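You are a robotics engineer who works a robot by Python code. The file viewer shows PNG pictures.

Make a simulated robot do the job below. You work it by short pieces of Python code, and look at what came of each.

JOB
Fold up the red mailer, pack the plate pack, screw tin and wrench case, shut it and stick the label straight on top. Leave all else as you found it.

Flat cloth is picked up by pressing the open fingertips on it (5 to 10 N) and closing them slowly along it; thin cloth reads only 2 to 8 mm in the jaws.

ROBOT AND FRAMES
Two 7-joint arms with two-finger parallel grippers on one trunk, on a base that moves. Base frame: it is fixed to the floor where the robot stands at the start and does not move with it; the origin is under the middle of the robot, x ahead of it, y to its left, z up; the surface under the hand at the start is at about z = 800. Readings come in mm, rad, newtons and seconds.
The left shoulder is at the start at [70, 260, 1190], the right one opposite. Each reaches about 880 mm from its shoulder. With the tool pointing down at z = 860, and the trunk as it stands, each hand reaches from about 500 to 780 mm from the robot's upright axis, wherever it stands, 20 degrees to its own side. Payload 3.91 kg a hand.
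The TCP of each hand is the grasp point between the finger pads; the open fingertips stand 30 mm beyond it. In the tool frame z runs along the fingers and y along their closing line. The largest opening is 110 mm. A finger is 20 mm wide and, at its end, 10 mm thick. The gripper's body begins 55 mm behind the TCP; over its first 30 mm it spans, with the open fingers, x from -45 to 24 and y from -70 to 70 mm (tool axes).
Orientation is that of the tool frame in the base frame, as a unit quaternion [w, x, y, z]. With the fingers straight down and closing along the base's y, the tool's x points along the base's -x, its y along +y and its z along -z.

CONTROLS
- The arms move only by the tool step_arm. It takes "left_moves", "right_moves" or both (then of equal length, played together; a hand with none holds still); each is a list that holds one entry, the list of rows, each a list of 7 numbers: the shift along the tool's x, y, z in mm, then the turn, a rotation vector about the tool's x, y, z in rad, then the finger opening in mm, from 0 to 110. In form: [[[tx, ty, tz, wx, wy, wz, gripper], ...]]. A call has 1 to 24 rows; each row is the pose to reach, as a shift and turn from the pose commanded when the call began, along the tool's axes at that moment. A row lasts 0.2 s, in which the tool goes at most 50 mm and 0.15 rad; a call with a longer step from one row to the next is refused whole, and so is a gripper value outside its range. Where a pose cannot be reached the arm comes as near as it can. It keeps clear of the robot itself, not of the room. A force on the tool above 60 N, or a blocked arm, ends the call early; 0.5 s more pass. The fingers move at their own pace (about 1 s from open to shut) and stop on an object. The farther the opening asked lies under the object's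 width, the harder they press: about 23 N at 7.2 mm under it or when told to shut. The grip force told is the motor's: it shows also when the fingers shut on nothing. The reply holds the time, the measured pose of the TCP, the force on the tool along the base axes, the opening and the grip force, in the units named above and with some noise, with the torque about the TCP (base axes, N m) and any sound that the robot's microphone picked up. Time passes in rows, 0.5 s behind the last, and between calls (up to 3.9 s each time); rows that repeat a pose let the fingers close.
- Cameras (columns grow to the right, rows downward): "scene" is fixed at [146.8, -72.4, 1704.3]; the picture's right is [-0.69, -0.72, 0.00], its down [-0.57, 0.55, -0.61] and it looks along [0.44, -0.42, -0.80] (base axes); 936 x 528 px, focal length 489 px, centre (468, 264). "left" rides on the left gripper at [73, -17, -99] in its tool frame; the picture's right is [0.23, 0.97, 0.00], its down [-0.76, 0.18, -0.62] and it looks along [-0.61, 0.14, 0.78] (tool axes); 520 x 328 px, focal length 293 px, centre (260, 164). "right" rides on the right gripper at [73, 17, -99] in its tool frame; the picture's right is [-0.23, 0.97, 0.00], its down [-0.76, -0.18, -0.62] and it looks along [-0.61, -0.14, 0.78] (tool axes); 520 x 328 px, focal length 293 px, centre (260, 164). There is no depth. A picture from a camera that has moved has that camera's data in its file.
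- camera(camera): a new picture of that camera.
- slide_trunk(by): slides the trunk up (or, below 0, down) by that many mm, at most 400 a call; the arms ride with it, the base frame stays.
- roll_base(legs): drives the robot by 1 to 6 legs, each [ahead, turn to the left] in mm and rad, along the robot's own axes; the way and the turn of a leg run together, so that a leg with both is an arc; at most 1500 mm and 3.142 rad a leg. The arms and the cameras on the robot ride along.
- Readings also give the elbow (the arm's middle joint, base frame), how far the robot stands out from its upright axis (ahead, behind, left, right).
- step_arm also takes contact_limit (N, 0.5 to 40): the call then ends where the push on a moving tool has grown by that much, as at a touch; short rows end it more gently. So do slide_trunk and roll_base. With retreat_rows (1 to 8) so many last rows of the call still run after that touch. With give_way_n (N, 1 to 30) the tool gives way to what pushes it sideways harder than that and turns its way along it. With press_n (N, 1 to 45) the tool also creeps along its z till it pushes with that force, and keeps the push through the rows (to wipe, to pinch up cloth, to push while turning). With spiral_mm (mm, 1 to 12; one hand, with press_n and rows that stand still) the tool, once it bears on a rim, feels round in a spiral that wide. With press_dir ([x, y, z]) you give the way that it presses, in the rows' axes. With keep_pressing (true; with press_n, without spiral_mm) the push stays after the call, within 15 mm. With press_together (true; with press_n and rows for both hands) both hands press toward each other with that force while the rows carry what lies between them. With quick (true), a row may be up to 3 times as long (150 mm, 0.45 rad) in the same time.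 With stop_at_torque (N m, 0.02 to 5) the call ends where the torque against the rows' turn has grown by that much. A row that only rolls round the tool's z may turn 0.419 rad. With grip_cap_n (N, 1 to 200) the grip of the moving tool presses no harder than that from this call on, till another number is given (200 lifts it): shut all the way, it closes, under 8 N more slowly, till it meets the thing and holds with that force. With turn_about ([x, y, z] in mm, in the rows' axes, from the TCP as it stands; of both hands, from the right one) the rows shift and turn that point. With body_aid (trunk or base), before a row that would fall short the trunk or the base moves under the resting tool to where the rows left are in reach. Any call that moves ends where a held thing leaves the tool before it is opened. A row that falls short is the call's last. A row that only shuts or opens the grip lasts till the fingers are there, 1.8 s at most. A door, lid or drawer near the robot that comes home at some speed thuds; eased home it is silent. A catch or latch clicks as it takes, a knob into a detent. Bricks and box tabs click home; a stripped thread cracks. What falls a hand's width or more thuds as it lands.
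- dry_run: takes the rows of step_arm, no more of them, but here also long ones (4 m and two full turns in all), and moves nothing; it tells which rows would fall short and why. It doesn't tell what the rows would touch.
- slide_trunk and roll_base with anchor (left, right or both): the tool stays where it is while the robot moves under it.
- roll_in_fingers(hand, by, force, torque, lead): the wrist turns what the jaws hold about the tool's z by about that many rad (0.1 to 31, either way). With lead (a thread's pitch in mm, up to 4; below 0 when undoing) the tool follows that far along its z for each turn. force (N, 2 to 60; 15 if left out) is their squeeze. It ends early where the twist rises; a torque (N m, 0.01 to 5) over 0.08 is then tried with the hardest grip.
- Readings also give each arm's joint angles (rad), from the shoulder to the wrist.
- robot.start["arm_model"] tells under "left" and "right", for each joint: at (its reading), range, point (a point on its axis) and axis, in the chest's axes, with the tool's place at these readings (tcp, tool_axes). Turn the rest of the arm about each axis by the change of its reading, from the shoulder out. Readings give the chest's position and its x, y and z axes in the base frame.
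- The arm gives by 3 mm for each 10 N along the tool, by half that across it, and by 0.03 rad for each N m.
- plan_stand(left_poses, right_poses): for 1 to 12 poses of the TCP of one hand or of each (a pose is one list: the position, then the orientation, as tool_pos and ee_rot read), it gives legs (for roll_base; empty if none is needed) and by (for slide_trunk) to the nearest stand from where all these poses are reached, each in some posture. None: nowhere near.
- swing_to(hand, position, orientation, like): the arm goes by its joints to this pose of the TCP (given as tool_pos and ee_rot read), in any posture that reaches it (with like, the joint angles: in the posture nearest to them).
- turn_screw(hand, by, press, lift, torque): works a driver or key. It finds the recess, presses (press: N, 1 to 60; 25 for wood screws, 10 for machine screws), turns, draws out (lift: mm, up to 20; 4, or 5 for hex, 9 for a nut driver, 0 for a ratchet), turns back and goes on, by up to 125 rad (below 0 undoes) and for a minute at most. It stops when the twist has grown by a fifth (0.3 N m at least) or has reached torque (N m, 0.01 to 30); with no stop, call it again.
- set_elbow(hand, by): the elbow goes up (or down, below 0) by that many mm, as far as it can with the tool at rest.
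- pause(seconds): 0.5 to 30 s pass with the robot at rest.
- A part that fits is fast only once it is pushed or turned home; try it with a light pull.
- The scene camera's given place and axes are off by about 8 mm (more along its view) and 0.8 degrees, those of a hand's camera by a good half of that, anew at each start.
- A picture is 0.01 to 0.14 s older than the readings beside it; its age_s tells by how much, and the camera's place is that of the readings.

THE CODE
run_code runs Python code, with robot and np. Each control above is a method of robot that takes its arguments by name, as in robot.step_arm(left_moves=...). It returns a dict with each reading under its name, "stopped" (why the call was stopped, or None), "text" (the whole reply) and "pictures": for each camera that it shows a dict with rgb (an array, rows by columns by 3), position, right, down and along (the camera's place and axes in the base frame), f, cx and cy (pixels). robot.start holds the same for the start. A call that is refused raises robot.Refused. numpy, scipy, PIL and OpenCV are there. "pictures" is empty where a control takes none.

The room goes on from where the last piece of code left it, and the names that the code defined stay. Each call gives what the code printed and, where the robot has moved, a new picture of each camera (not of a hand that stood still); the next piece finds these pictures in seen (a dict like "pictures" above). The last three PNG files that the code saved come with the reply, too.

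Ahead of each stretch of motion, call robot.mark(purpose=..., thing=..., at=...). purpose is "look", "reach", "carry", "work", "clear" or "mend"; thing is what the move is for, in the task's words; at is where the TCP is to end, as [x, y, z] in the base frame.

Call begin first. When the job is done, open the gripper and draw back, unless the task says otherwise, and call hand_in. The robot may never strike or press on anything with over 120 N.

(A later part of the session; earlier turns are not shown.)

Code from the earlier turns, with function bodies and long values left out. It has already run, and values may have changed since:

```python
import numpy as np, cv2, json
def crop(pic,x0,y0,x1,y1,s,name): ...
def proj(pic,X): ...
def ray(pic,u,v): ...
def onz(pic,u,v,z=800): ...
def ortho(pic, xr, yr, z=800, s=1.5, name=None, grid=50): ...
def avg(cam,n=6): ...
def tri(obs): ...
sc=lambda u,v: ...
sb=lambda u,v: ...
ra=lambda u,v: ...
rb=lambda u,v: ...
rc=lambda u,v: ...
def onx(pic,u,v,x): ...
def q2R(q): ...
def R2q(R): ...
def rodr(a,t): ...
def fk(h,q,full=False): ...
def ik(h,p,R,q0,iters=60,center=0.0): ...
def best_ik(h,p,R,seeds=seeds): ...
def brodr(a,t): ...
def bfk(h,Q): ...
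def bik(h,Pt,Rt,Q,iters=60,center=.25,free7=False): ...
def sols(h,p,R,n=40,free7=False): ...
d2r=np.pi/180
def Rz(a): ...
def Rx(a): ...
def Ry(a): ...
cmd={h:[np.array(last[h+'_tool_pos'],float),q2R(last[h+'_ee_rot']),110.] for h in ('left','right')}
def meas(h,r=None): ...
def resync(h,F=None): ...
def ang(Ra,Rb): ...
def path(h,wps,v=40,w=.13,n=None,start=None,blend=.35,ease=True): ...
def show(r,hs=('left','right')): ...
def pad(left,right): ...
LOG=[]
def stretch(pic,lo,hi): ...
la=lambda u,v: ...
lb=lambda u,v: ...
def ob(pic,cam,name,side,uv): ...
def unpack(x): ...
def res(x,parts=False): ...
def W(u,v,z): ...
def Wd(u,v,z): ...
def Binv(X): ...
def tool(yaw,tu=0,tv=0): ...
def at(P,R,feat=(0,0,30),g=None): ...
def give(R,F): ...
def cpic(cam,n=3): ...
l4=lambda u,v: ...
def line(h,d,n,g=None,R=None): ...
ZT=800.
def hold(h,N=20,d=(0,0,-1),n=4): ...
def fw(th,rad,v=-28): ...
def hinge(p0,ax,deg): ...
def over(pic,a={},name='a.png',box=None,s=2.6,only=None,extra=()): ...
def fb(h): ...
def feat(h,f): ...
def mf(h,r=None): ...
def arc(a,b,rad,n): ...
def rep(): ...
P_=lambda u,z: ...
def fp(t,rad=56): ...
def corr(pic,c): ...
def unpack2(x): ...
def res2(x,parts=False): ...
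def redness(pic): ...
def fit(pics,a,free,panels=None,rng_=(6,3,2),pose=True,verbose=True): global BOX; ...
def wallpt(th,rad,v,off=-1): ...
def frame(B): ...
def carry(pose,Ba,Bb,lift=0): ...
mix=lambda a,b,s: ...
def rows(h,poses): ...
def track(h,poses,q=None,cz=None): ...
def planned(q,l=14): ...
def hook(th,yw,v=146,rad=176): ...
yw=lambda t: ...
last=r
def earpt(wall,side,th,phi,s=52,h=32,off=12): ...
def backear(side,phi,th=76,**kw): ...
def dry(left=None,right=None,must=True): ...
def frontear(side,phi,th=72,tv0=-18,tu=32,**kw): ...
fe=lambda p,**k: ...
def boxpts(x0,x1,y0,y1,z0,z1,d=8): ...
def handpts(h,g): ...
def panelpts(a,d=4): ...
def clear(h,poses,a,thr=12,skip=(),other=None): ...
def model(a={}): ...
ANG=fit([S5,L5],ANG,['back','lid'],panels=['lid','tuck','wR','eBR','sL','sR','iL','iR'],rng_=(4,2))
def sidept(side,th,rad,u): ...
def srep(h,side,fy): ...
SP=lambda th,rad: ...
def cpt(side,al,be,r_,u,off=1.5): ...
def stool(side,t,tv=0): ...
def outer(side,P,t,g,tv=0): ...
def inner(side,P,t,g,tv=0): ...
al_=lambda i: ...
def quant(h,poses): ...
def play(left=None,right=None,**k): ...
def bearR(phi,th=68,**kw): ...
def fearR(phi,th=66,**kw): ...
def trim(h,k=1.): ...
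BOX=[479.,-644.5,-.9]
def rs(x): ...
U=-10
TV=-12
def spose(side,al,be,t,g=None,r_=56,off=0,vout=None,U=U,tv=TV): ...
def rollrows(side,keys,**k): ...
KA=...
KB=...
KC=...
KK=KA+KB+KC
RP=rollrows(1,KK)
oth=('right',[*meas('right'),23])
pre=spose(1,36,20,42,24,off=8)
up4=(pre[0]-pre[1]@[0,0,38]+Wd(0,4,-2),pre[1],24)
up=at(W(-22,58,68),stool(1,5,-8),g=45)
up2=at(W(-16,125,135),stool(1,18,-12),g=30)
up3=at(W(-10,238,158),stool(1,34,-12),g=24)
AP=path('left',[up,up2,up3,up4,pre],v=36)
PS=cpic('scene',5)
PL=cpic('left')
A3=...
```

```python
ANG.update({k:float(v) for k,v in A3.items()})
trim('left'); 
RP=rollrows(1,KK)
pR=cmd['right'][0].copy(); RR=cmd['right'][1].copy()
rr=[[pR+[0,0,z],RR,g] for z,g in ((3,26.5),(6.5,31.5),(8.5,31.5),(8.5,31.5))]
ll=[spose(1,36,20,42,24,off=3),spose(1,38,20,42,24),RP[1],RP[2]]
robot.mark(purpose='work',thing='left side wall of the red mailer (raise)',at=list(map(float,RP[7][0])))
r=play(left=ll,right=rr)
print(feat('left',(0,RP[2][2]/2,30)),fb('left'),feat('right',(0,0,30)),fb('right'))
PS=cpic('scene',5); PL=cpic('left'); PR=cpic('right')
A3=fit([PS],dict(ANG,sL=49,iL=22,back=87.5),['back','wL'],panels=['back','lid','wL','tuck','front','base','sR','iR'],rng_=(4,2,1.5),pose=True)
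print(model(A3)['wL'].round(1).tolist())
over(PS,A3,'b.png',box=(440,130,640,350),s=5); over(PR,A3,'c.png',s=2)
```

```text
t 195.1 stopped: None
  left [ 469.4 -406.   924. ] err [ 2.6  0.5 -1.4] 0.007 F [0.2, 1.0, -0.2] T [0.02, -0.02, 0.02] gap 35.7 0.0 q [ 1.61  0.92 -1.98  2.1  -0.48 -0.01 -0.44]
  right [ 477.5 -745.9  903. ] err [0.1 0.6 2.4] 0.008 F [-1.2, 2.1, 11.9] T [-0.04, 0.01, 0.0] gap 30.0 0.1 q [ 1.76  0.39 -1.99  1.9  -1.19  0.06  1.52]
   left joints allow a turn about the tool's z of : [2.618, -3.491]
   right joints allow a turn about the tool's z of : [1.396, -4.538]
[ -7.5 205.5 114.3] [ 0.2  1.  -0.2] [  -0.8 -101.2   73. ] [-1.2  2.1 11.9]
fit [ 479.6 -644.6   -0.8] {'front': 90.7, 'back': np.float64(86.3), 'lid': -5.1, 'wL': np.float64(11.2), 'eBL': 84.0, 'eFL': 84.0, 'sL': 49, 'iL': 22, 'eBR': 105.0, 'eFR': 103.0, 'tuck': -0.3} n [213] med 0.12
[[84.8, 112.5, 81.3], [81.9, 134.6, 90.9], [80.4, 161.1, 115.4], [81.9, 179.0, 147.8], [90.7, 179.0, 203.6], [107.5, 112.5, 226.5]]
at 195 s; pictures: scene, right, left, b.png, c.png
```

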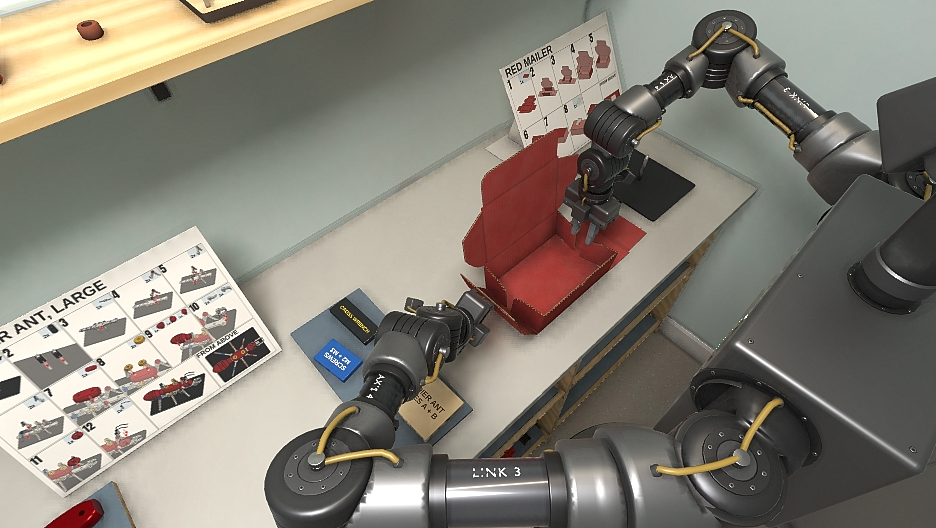

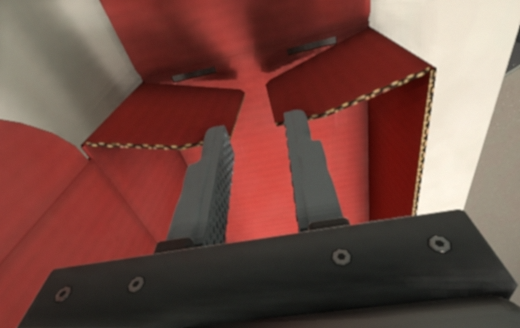

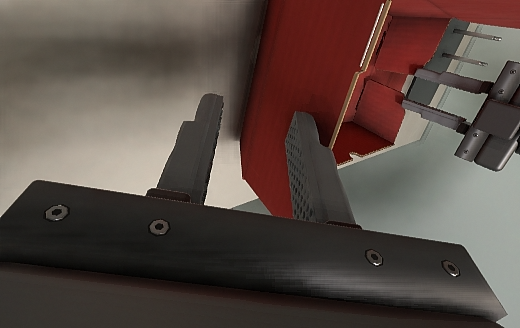

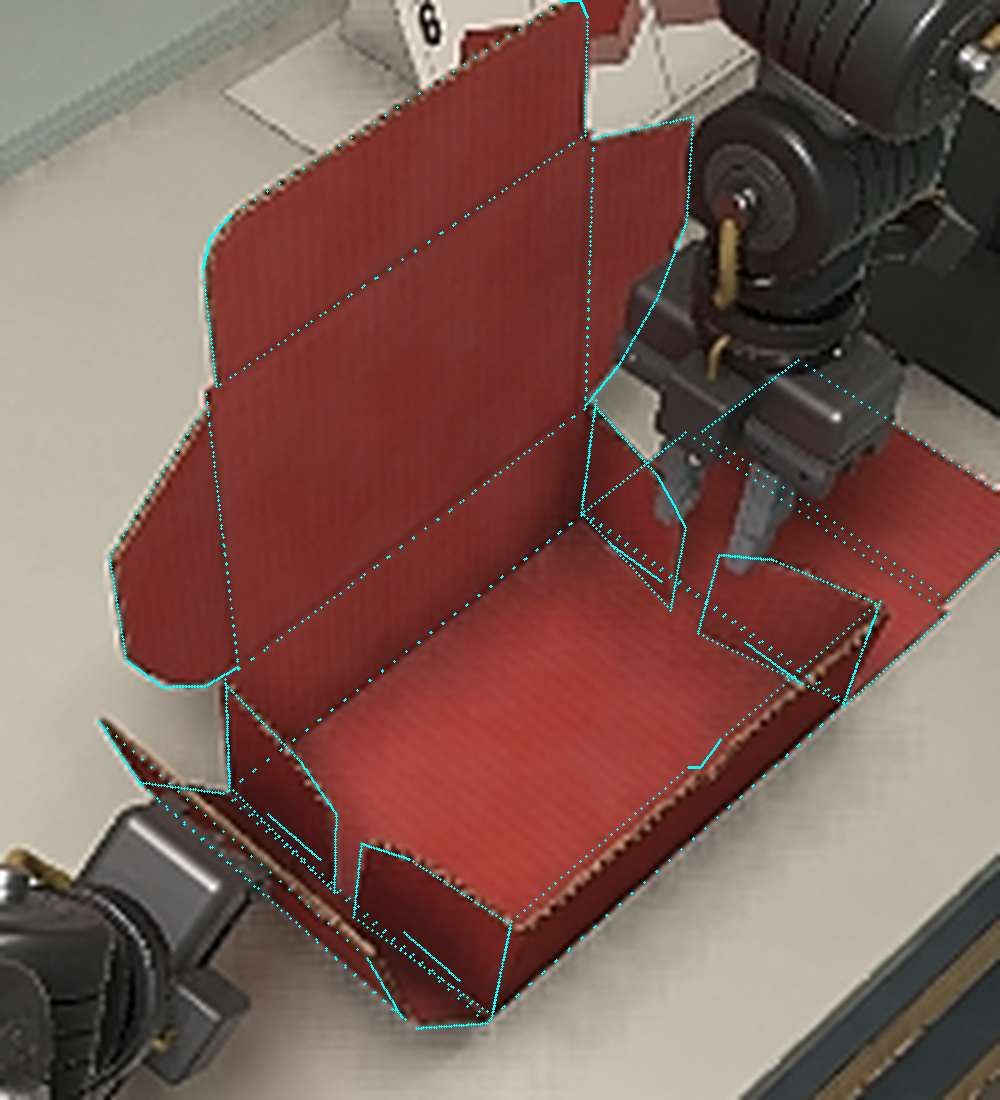

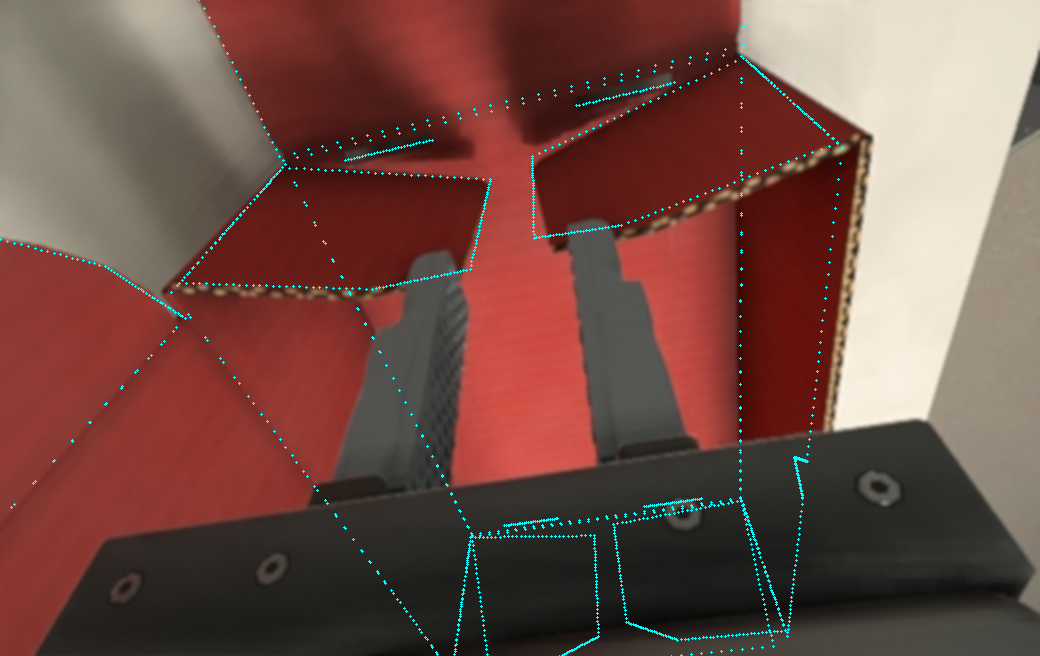

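```python
ll=RP[3:9]
rr=[[pR+[0,0,z],RR,g] for z,g in ((8.5,31.5),(8.5,31.5),(8.5,31.5),(6.5,31.5),(4,26.5),(1,26.5))]
r=play(left=ll,right=rr)
r=hold('right',22,n=3)
print(feat('left',(0,RP[8][2]/2,30)),mf('left'),feat('right',(0,0,30)),mf('right'))
PS=cpic('scene',5); PL=cpic('left'); PR=cpic('right')
A3=dict(ANG,sL=90,iL=38,eFL=90,eBL=90)
over(PS,A3,'b.png',box=(440,130,640,350),s=5); over(PL,A3,'c.png',s=2)
```

```text
t 196.8 stopped: None
  left [ 464.8 -505.7  926.2] err [-0.6 -0.  -1. ] 0.016 F [0.8, 0.5, 1.3] T [-0.09, 0.0, 0.03] gap 80.5 0.9 q [ 1.59  0.66 -1.95  2.11 -0.48 -0.21 -0.25]
  right [ 478.4 -744.9  898.7] err [1.  1.6 5.6] 0.007 F [-2.3, 1.4, 19.8] T [0.02, 0.07, 0.01] gap 23.7 0.1 q [ 1.74  0.39 -1.99  1.9  -1.18  0.04  1.51]
   left joints allow a turn about the tool's z of : [2.793, -3.316]
   right joints allow a turn about the tool's z of : [1.571, -4.538]
t 197.5 stopped: None
  left [ 464.6 -505.5  926. ] err [-0.8  0.2 -1.2] 0.016 F [0.2, 0.7, 1.5] T [-0.1, 0.03, 0.02] gap 80.4 0.3 q [ 1.59  0.66 -1.95  2.11 -0.48 -0.21 -0.25]
  right [ 478.4 -744.6  898.3] err [-0.2  0.5  6. ] 0.0 F [-1.3, 3.2, 20.1] T [0.03, 0.03, 0.02] gap 22.9 0.0 q [ 1.74  0.39 -1.99  1.9  -1.18  0.04  1.51]
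   left_mean force : [0.3, 0.04, 1.25]
   right_mean force : [-2.52, 2.76, 20.95]
   right_still pressing with : 22
   right joints allow a turn about the tool's z of : [1.571, -4.538]
[-10.7  89.2 131.1] [0.3 0.  1.2] [  0.2 -99.8  68.3] [-2.6  2.7 21. ]
at 198 s; pictures: scene, right, left, b.png, c.png
```

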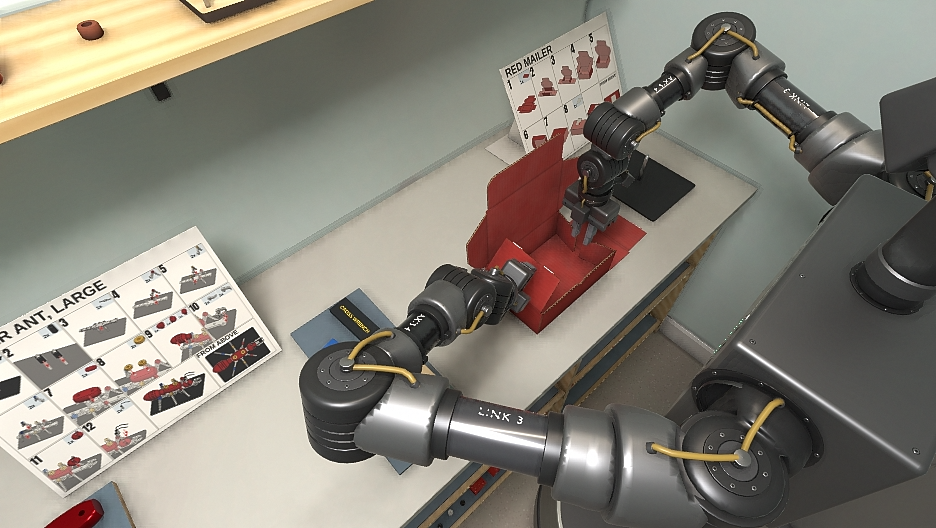

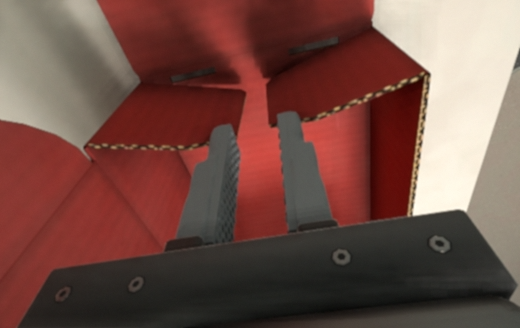

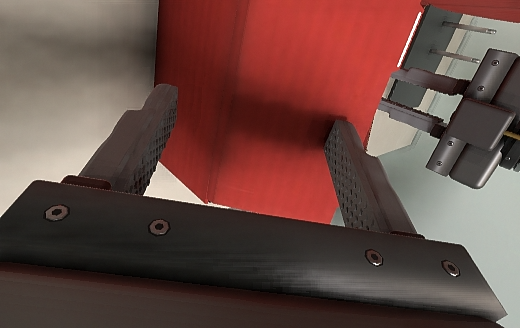

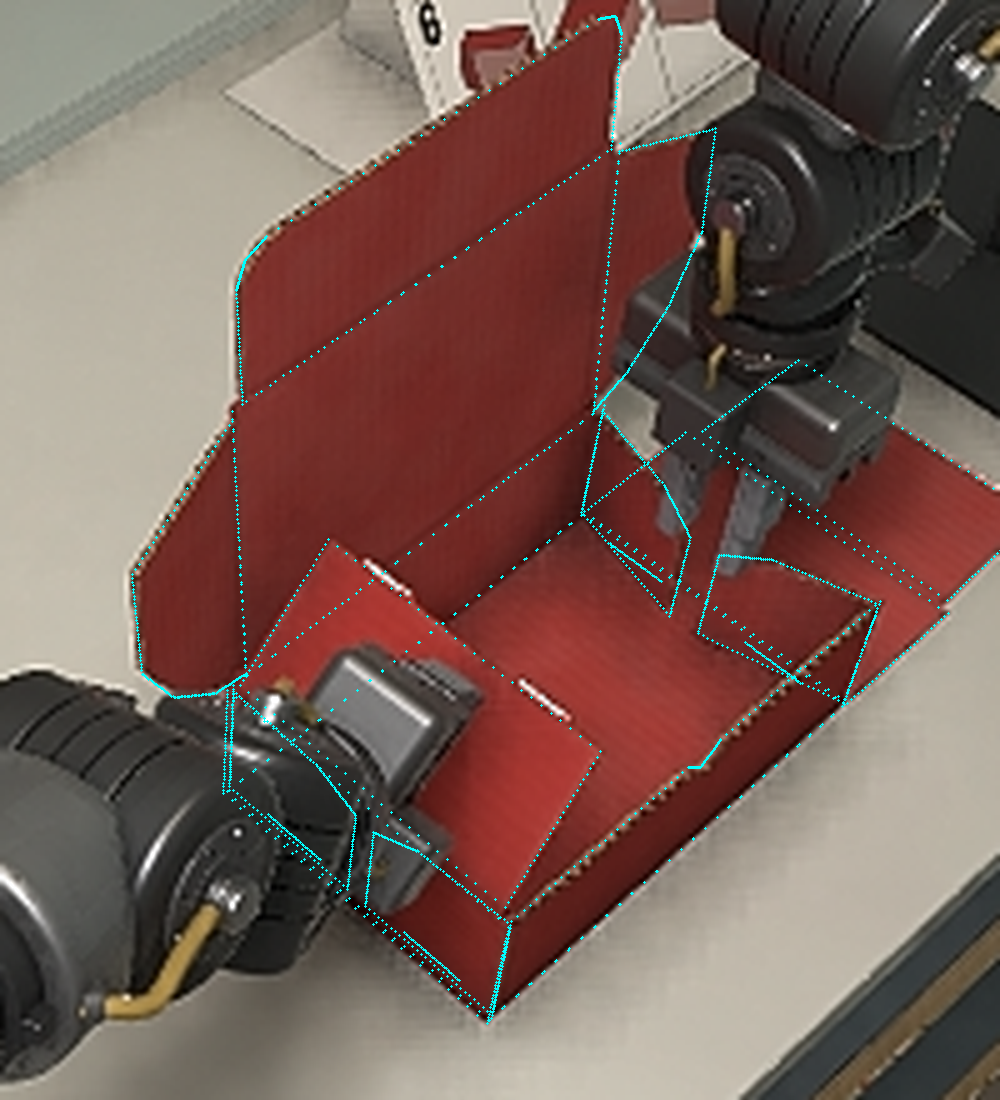

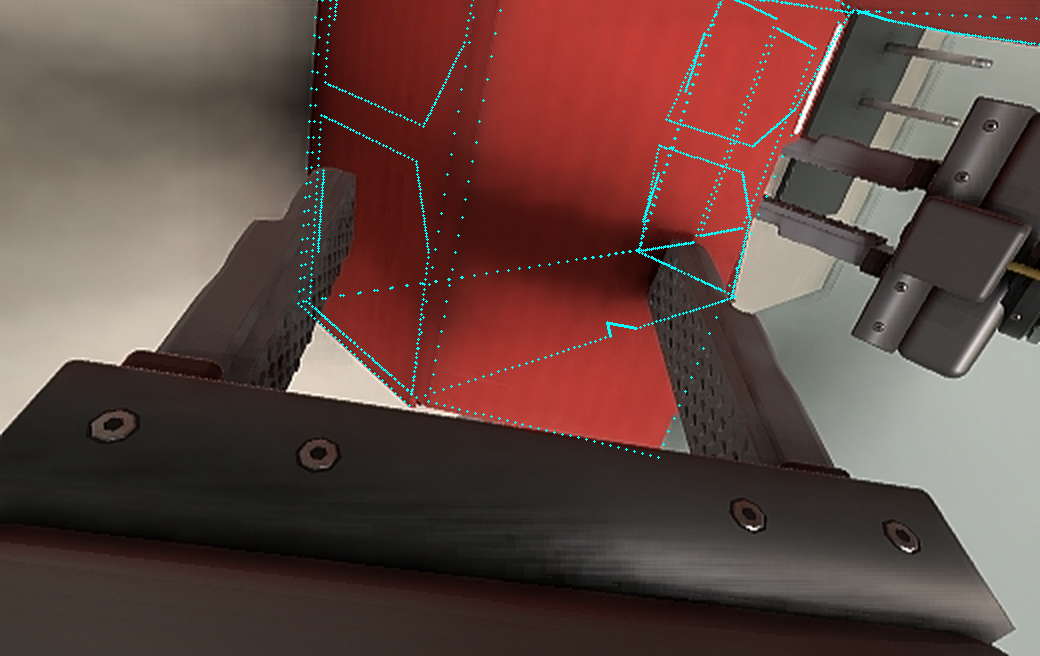

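```python
robot.mark(purpose='work',thing='left side wall of the red mailer (roll inner wall over the ears)',at=list(map(float,RP[-1][0])))
r=play(left=RP[9:20],contact_limit=14)
g=last['left_gripper'] if 'left_gripper' in last else cmd['left'][2]
print(feat('left',(0,cmd['left'][2]/2,30)),mf('left'),feat('right',(0,0,30)),mf('right'))
PS=cpic('scene',5); PL=cpic('left'); PR=cpic('right')
A3=dict(ANG,sL=90,iL=148,eFL=90,eBL=90)
over(PS,A3,'b.png',box=(440,130,640,350),s=5); over(PL,A3,'c.png',s=2)
```

```text
t 201.3 stopped: None
  left [ 464.2 -533.8  861.5] err [-0.8  2.1  0.4] 0.016 F [-0.1, -1.9, 0.4] T [-0.07, 0.01, 0.04] gap 40.7 0.7 q [ 1.71  0.12 -2.09  1.91 -0.97 -0.25  0.14]
  right [ 477.7 -744.8  897. ] err [-0.9  0.3  4.7] 0.001 F [-1.8, 3.1, 21.9] T [0.02, 0.01, 0.07] gap 23.5 0.0 q [ 1.74  0.39 -1.99  1.89 -1.18  0.04  1.51]
   right_still pressing with : 22
   left joints allow a turn about the tool's z of : [3.316, -2.967]
[-11.   87.2  34.7] [-0.1 -1.9  0.4] [  -0.5 -100.    67. ] [-1.8  3.1 21.9]
at 201 s; pictures: scene, left, b.png, c.png
```

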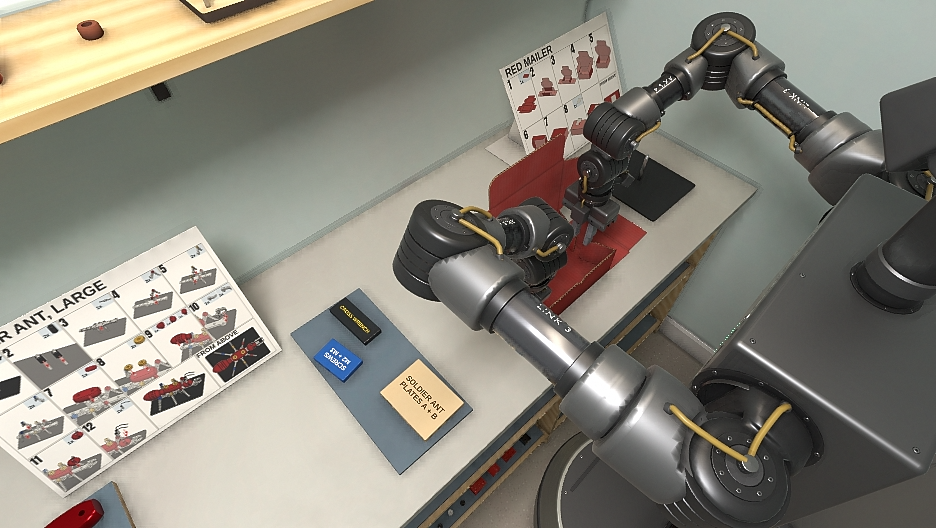

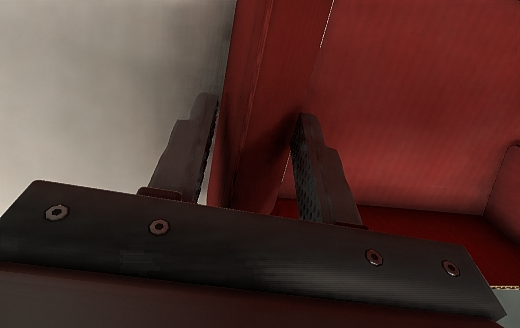

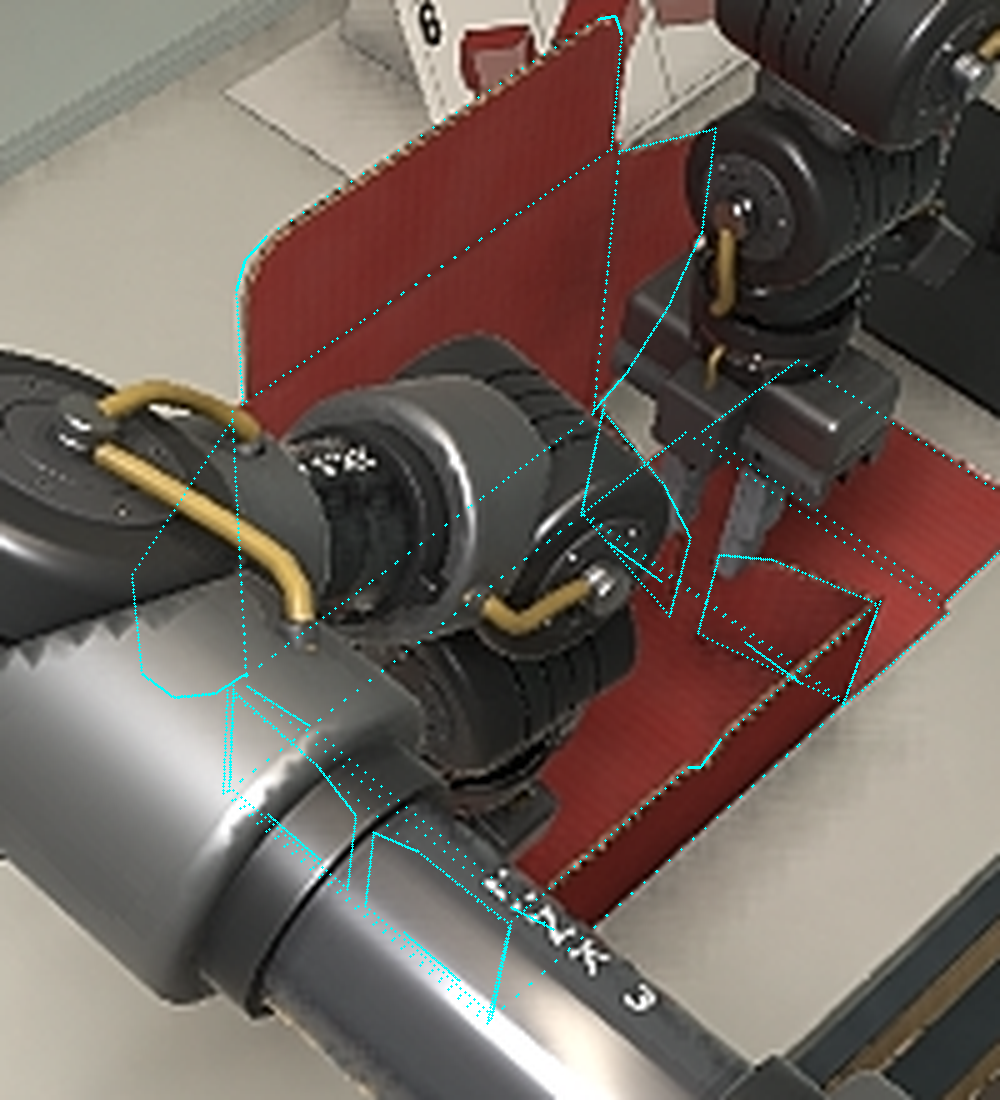

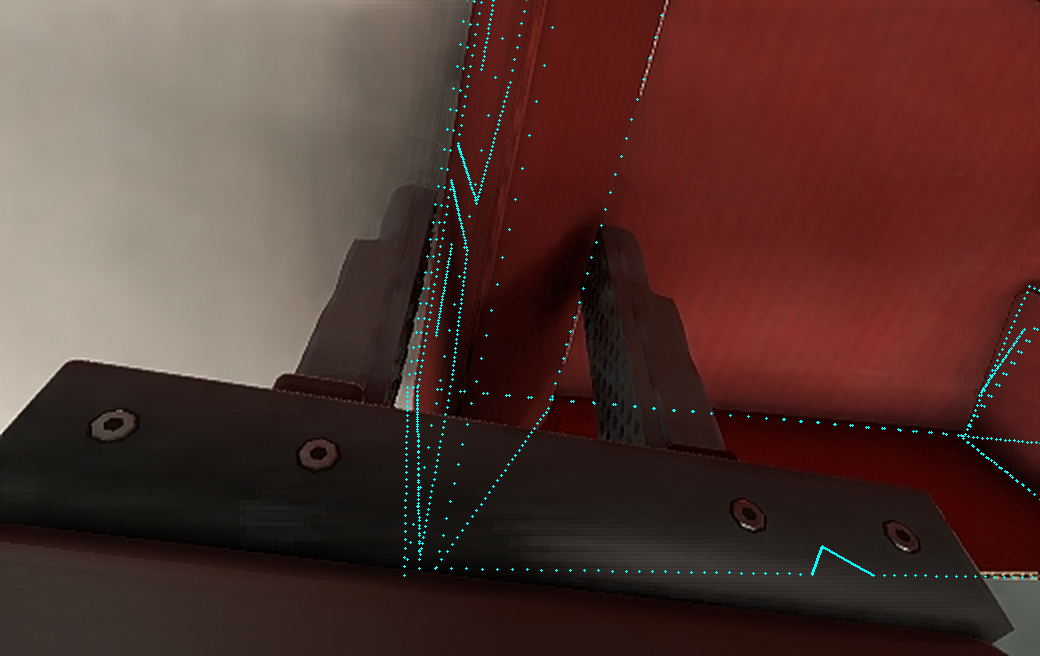

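```python
fin=[list(at(W(U,119.3,23.5),stool(1,0,TV),g=g)) for g in (12,6,6,6)]
ll=[[p+Wd(0,-1,0),R,g] for p,R,g in RP[20:23]]+fin
r=play(left=ll,contact_limit=20)
print(r['text'])
PL=cpic('left'); A3=dict(ANG,sL=90,iL=180,eFL=90,eBL=90); over(PL,A3,'c.png',s=2)
```

```text
t 203.1 stopped: None
  left [ 464.3 -526.6  855.3] err [-0.7 -1.5  2.5] 0.012 F [0.5, -3.2, 3.1] T [0.04, -0.06, 0.07] gap 9.7 11.1 q [ 1.71  0.06 -2.11  1.88 -1.05 -0.22  0.18]
  right [ 477.7 -744.9  896.8] err [-0.9  0.2  4.5] 0.001 F [-2.3, 4.3, 21.5] T [0.07, 0.02, 0.05] gap 23.4 0.1 q [ 1.74  0.39 -1.99  1.89 -1.18  0.04  1.51]
   left_mean force : [-0.41, -4.27, 2.75]
   right_mean force : [-2.34, 4.28, 22.09]
   right_still pressing with : 22
   left joints allow a turn about the tool's z of : [3.316, -2.793]
t: 203.1
left_tool_pos: [464.3, -526.6, 855.3]
left_ee_rot: [0.006, 0.995, -0.007, 0.102]
left_force: [0.5, -3.2, 3.1]
left_mean force: [-0.41, -4.27, 2.75]
left_ft_torque: [0.04, -0.06, 0.07]
left_finger_gap: 9.7
left_grasp_force: 11.1
left_joint angles: [1.71, 0.058, -2.114, 1.876, -1.049, -0.222, 0.183]
left_elbow: [439.9, -326.8, 1238.0]
right_tool_pos: [477.7, -744.9, 896.8]
right_ee_rot: [0.003, -0.703, 0.712, 0.001]
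right_force: [-2.3, 4.3, 21.5]
right_mean force: [-2.34, 4.28, 22.09]
right_still pressing with: 22
right_ft_torque: [0.07, 0.02, 0.05]
right_finger_gap: 23.4
right_grasp_force: 0.1
right_joint angles: [1.738, 0.386, -1.99, 1.892, -1.178, 0.038, 1.506]
right_elbow: [427.9, -960.0, 1248.6]
left joints allow a turn about the tool's z of: [3.316, -2.793]
trunk travel left (down, up): [-712.0, 228.0]
robot x, y, heading: [-6.9, -589.0, 0.014]
stands out: [547.0, 284.0, 333.0, 447.0]
chest position: [-9.7, -588.1, 1201.8]
chest axes: [[0.9999, 0.0122, 0.0021], [-0.0122, 0.9999, -0.0007], [-0.0022, 0.0006, 1.0]]
at 204 s; pictures: scene, left, c.png
```

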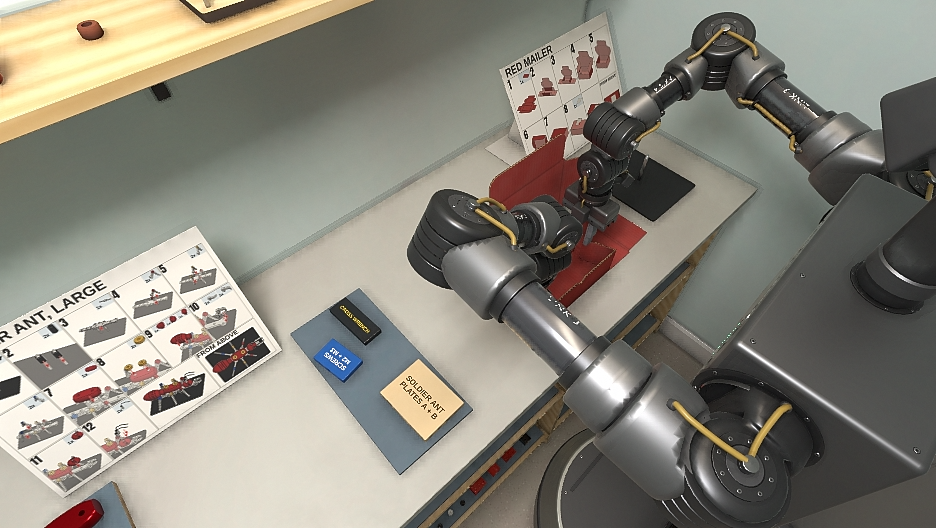

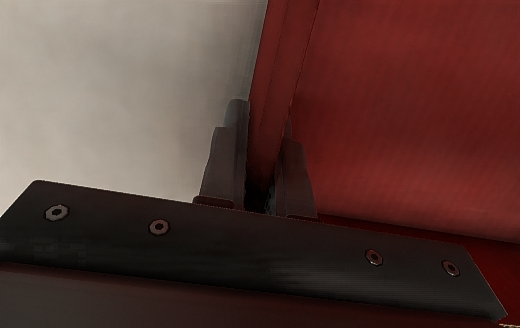

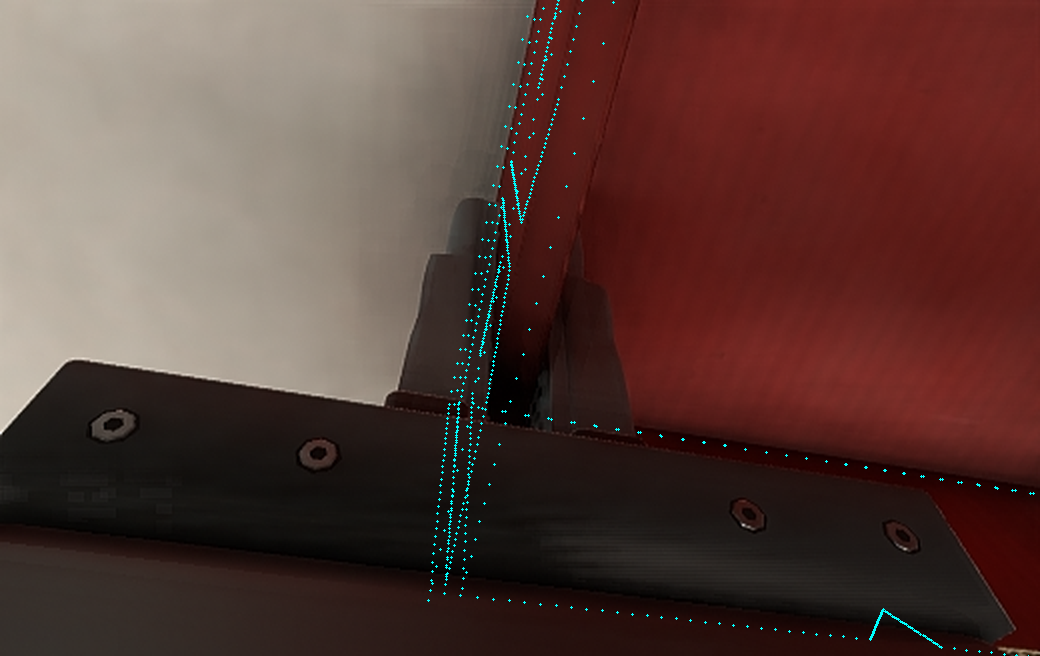

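```python
r=play(left=line('left',Wd(0,0.5,-15),6),contact_limit=24)
print(feat('left',(0,0,30)),mf('left'),mf('right'))
PL=cpic('left'); over(PL,A3,'c.png',s=2)
```

```text
t 205.4 stopped: None
  left [ 464.8 -526.6  841.7] err [-0.2 -2.   3.9] 0.002 F [0.6, -4.3, 13.2] T [0.17, 0.01, 0.1] gap 9.0 10.4 q [ 1.69  0.05 -2.13  1.85 -1.05 -0.24  0.17]
  right [ 477.6 -745.   896.8] err [-1.   0.1  4.5] 0.002 F [-1.3, 5.1, 21.5] T [0.07, 0.01, 0.04] gap 23.4 0.0 q [ 1.74  0.39 -1.99  1.89 -1.18  0.04  1.51]
   right_still pressing with : 22
   left joints allow a turn about the tool's z of : [3.316, -2.967]
[-10.2 117.8  12.3] [ 0.7 -4.3 13.2] [-1.4  5.1 21.5]
at 205 s; pictures: scene, left, c.png
```

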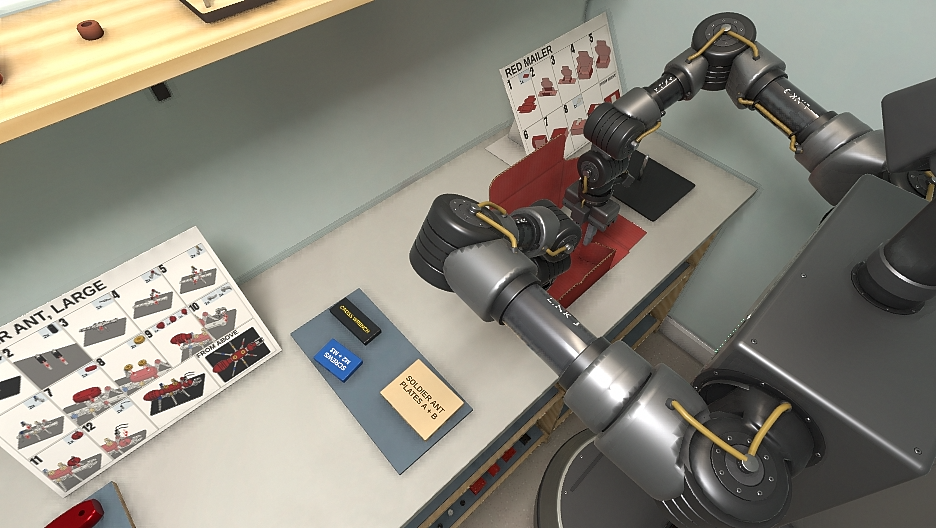

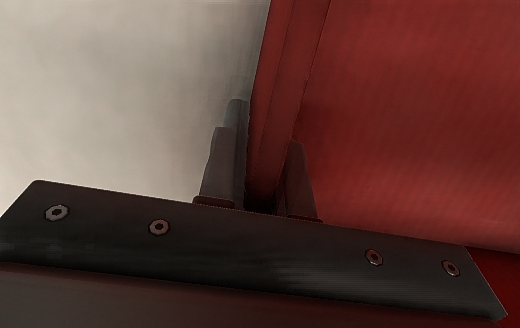

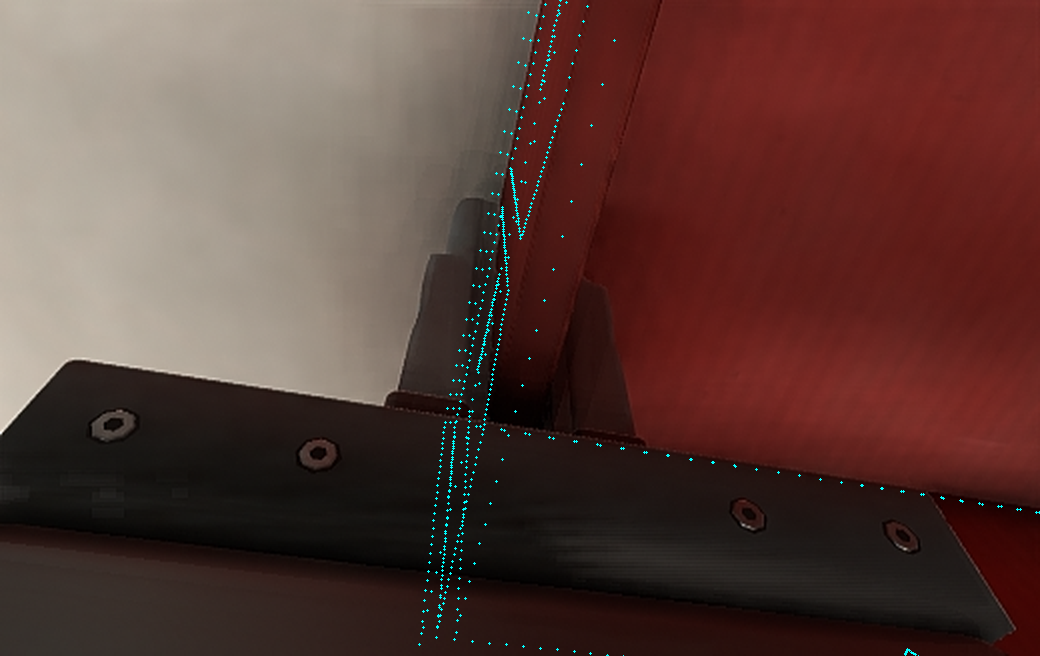

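```python
p0=cmd['left'][0].copy(); R0=cmd['left'][1]
ll=[[p0+Wd(0,v,z),R0,0] for v,z in ((0,1),(0,1),(0,1),(0,-1),(0,-3),(0,-5),(0,-7),(0,-7))]
r=play(left=ll)
print(feat('left',(0,0,30)),mf('left'),mf('right'))
print([l for l in r['text'].split('\n') if 'sound' in l or 'click' in l or 'hear' in l])
PL=cpic('left'); over(PL,A3,'c.png',s=2)
```

```text
t 207.4 stopped: None
  left [ 464.8 -526.6  841.2] err [-0.2 -2.  10.4] 0.003 F [2.4, -3.2, 27.6] T [0.34, 0.17, 0.08] gap 8.7 23.4 q [ 1.68  0.05 -2.13  1.85 -1.05 -0.24  0.17]
  right [ 477.6 -745.   896.8] err [-1.   0.1  4.5] 0.005 F [0.4, 3.8, 20.0] T [0.07, -0.04, 0.01] gap 23.4 0.0 q [ 1.74  0.39 -1.99  1.89 -1.18  0.04  1.51]
   right_still pressing with : 22
   left joints allow a turn about the tool's z of : [3.316, -2.967]
[-10.1 117.8  11.9] [ 2.4 -3.2 27.6] [ 0.3  3.8 20. ]
[]
at 207 s; pictures: scene, c.png
```

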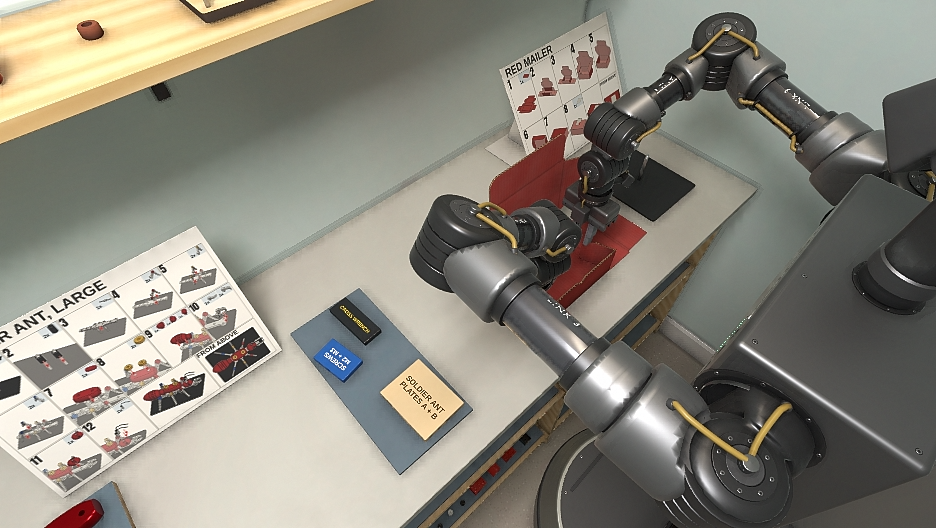

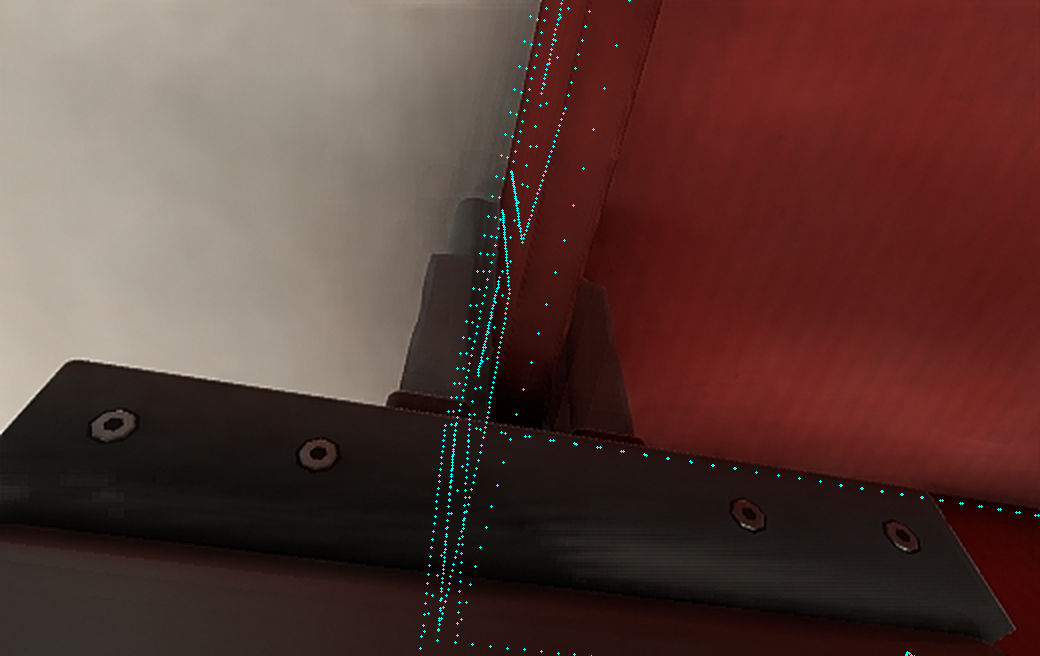

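```python
PL=cpic('left',6)
im=PL['rgb'].astype(float); im=np.clip((im/110)**.8*255,0,255).astype(np.uint8)
crop(im,190,0,370,230,5,'a.png')
print(Binv(PL['position']))
```

```text
[ 37.4566636  132.19543674 159.78551537]
at 207 s; pictures: a.png
```

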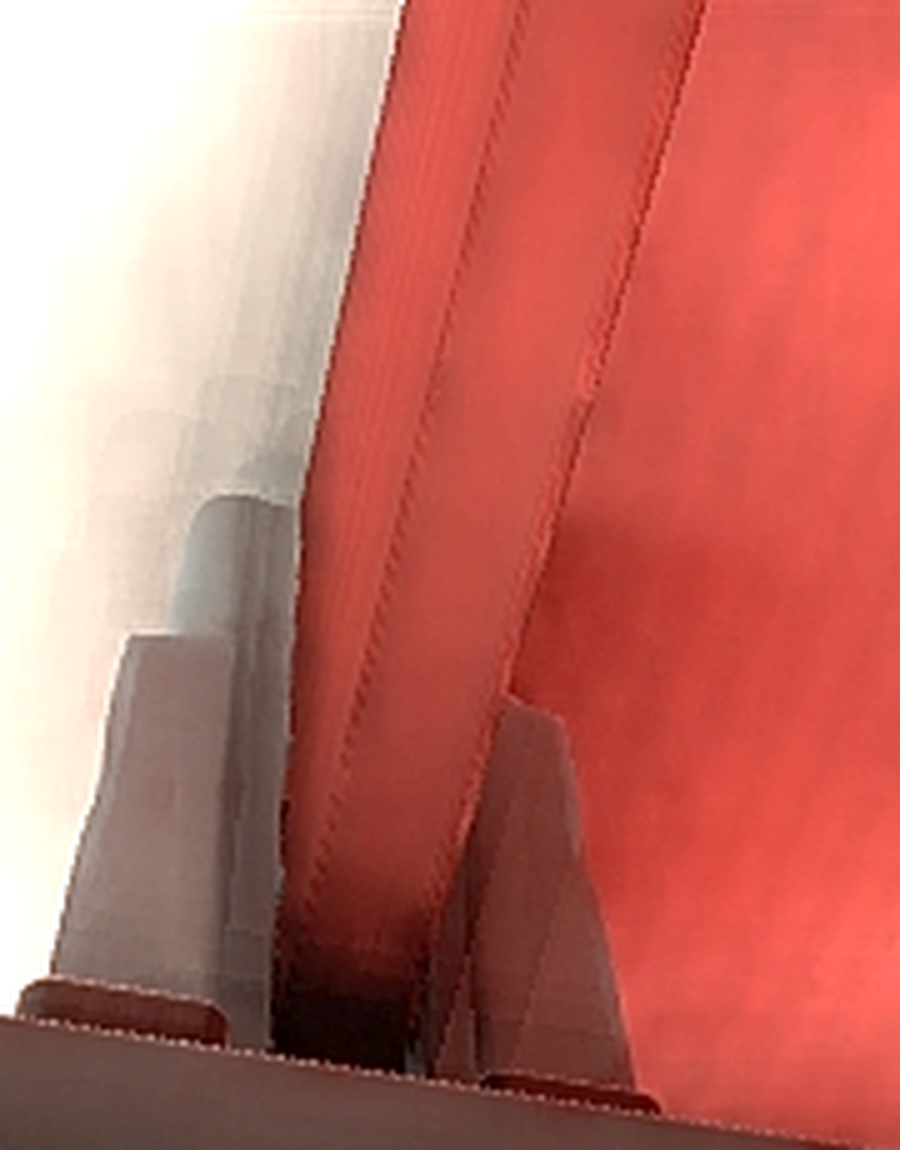

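```python
for nm,pts in (('outer',[(520,10),(400,520),(310,900)]),('inner',[(700,10),(560,500),(440,920)])):
    for x,y in pts:
        print(nm,[Binv(onz(PL,190+x/5,y/5,ZT+z)).round(1).tolist() for z in (78,81,84,87)])
for r_ in LOG[-8:]:
    print(r_['t'],[l for l in r_['text'].split('\n') if any(w in l.lower() for w in ('sound','click','hear','micro'))])
print(list(robot.start.keys()))
```

```text
outer [[42.4, 121.0, 78.0], [42.2, 121.4, 81.0], [42.1, 121.8, 84.0], [41.9, 122.2, 87.0]]
outer [[16.4, 120.7, 78.0], [17.2, 121.1, 81.0], [18.0, 121.6, 84.0], [18.7, 122.0, 87.0]]
outer [[-9.0, 120.5, 78.0], [-7.3, 120.9, 81.0], [-5.6, 121.4, 84.0], [-3.9, 121.8, 87.0]]
inner [[44.4, 112.3, 78.0], [44.2, 113.0, 81.0], [43.9, 113.7, 84.0], [43.7, 114.4, 87.0]]
inner [[19.4, 112.1, 78.0], [20.1, 112.8, 81.0], [20.8, 113.6, 84.0], [21.4, 114.3, 87.0]]
inner [[-8.8, 111.9, 78.0], [-7.1, 112.6, 81.0], [-5.4, 113.4, 84.0], [-3.7, 114.1, 87.0]]
193.3 []
195.1 []
196.8 []
197.5 []
201.3 []
203.1 []
205.4 []
207.4 []
['stopped', 'text', 't', 'left_tool_pos', 'left_ee_rot', 'left_force', 'left_ft_torque', 'left_finger_gap', 'left_grasp_force', 'left_joint angles', 'left_elbow', 'right_tool_pos', 'right_ee_rot', 'right_force', 'right_ft_torque', 'right_finger_gap', 'right_grasp_force', 'right_joint angles', 'right_elbow', 'trunk travel left (down, up)', 'robot x, y, heading', 'stands out', 'chest position', 'chest axes', 'pictures', 'arm_model']
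at 207 s; pictures: none, as the robot has not moved
```

```python
R1=stool(1,0,-14.5)
ll=[list(at(W(u,118.5,z),R,g=g)) for u,z,R,g in ((-10,9,stool(1,0,-12),4),(-9,11,stool(1,0,-13),8),(-7,10,R1,8),(-6,7,R1,8),(-6,4,R1,8),(-6,1,R1,8),(-6,1,R1,8),(-6,1,R1,8))]
r=play(left=ll)
print(feat('left',(0,0,30)),feat('left',(-45,0,-55)),mf('left'),mf('right'))
PL=cpic('left',6)
im=PL['rgb'].astype(float); im=np.clip((im/110)**.8*255,0,255).astype(np.uint8)
crop(im,190,0,370,230,5,'a.png')
```

```text
t 209.0 stopped: None
  left [ 465.  -525.9  836.6] err [-2.7  0.   6.6] 0.015 F [-0.5, 0.5, 14.4] T [0.21, 0.33, 0.11] gap 9.2 3.9 q [ 1.67  0.04 -2.13  1.86 -1.04 -0.29  0.18]
  right [ 477.6 -744.7  896.8] err [-1.   0.4  4.5] 0.002 F [-0.8, 3.1, 23.0] T [0.05, 0.01, 0.02] gap 23.4 0.2 q [ 1.74  0.39 -1.99  1.89 -1.18  0.04  1.51]
   left_mean force : [-1.62, 0.75, 13.83]
   right_mean force : [-1.06, 4.03, 22.53]
   right_still pressing with : 22
   left joints allow a turn about the tool's z of : [3.316, -2.967]
[ -9.1 118.4   7.4] [-72.9 118.6  79.4] [-1.6  0.7 13.8] [-1.1  4.  22.5]
at 209 s; pictures: scene, left, a.png
```

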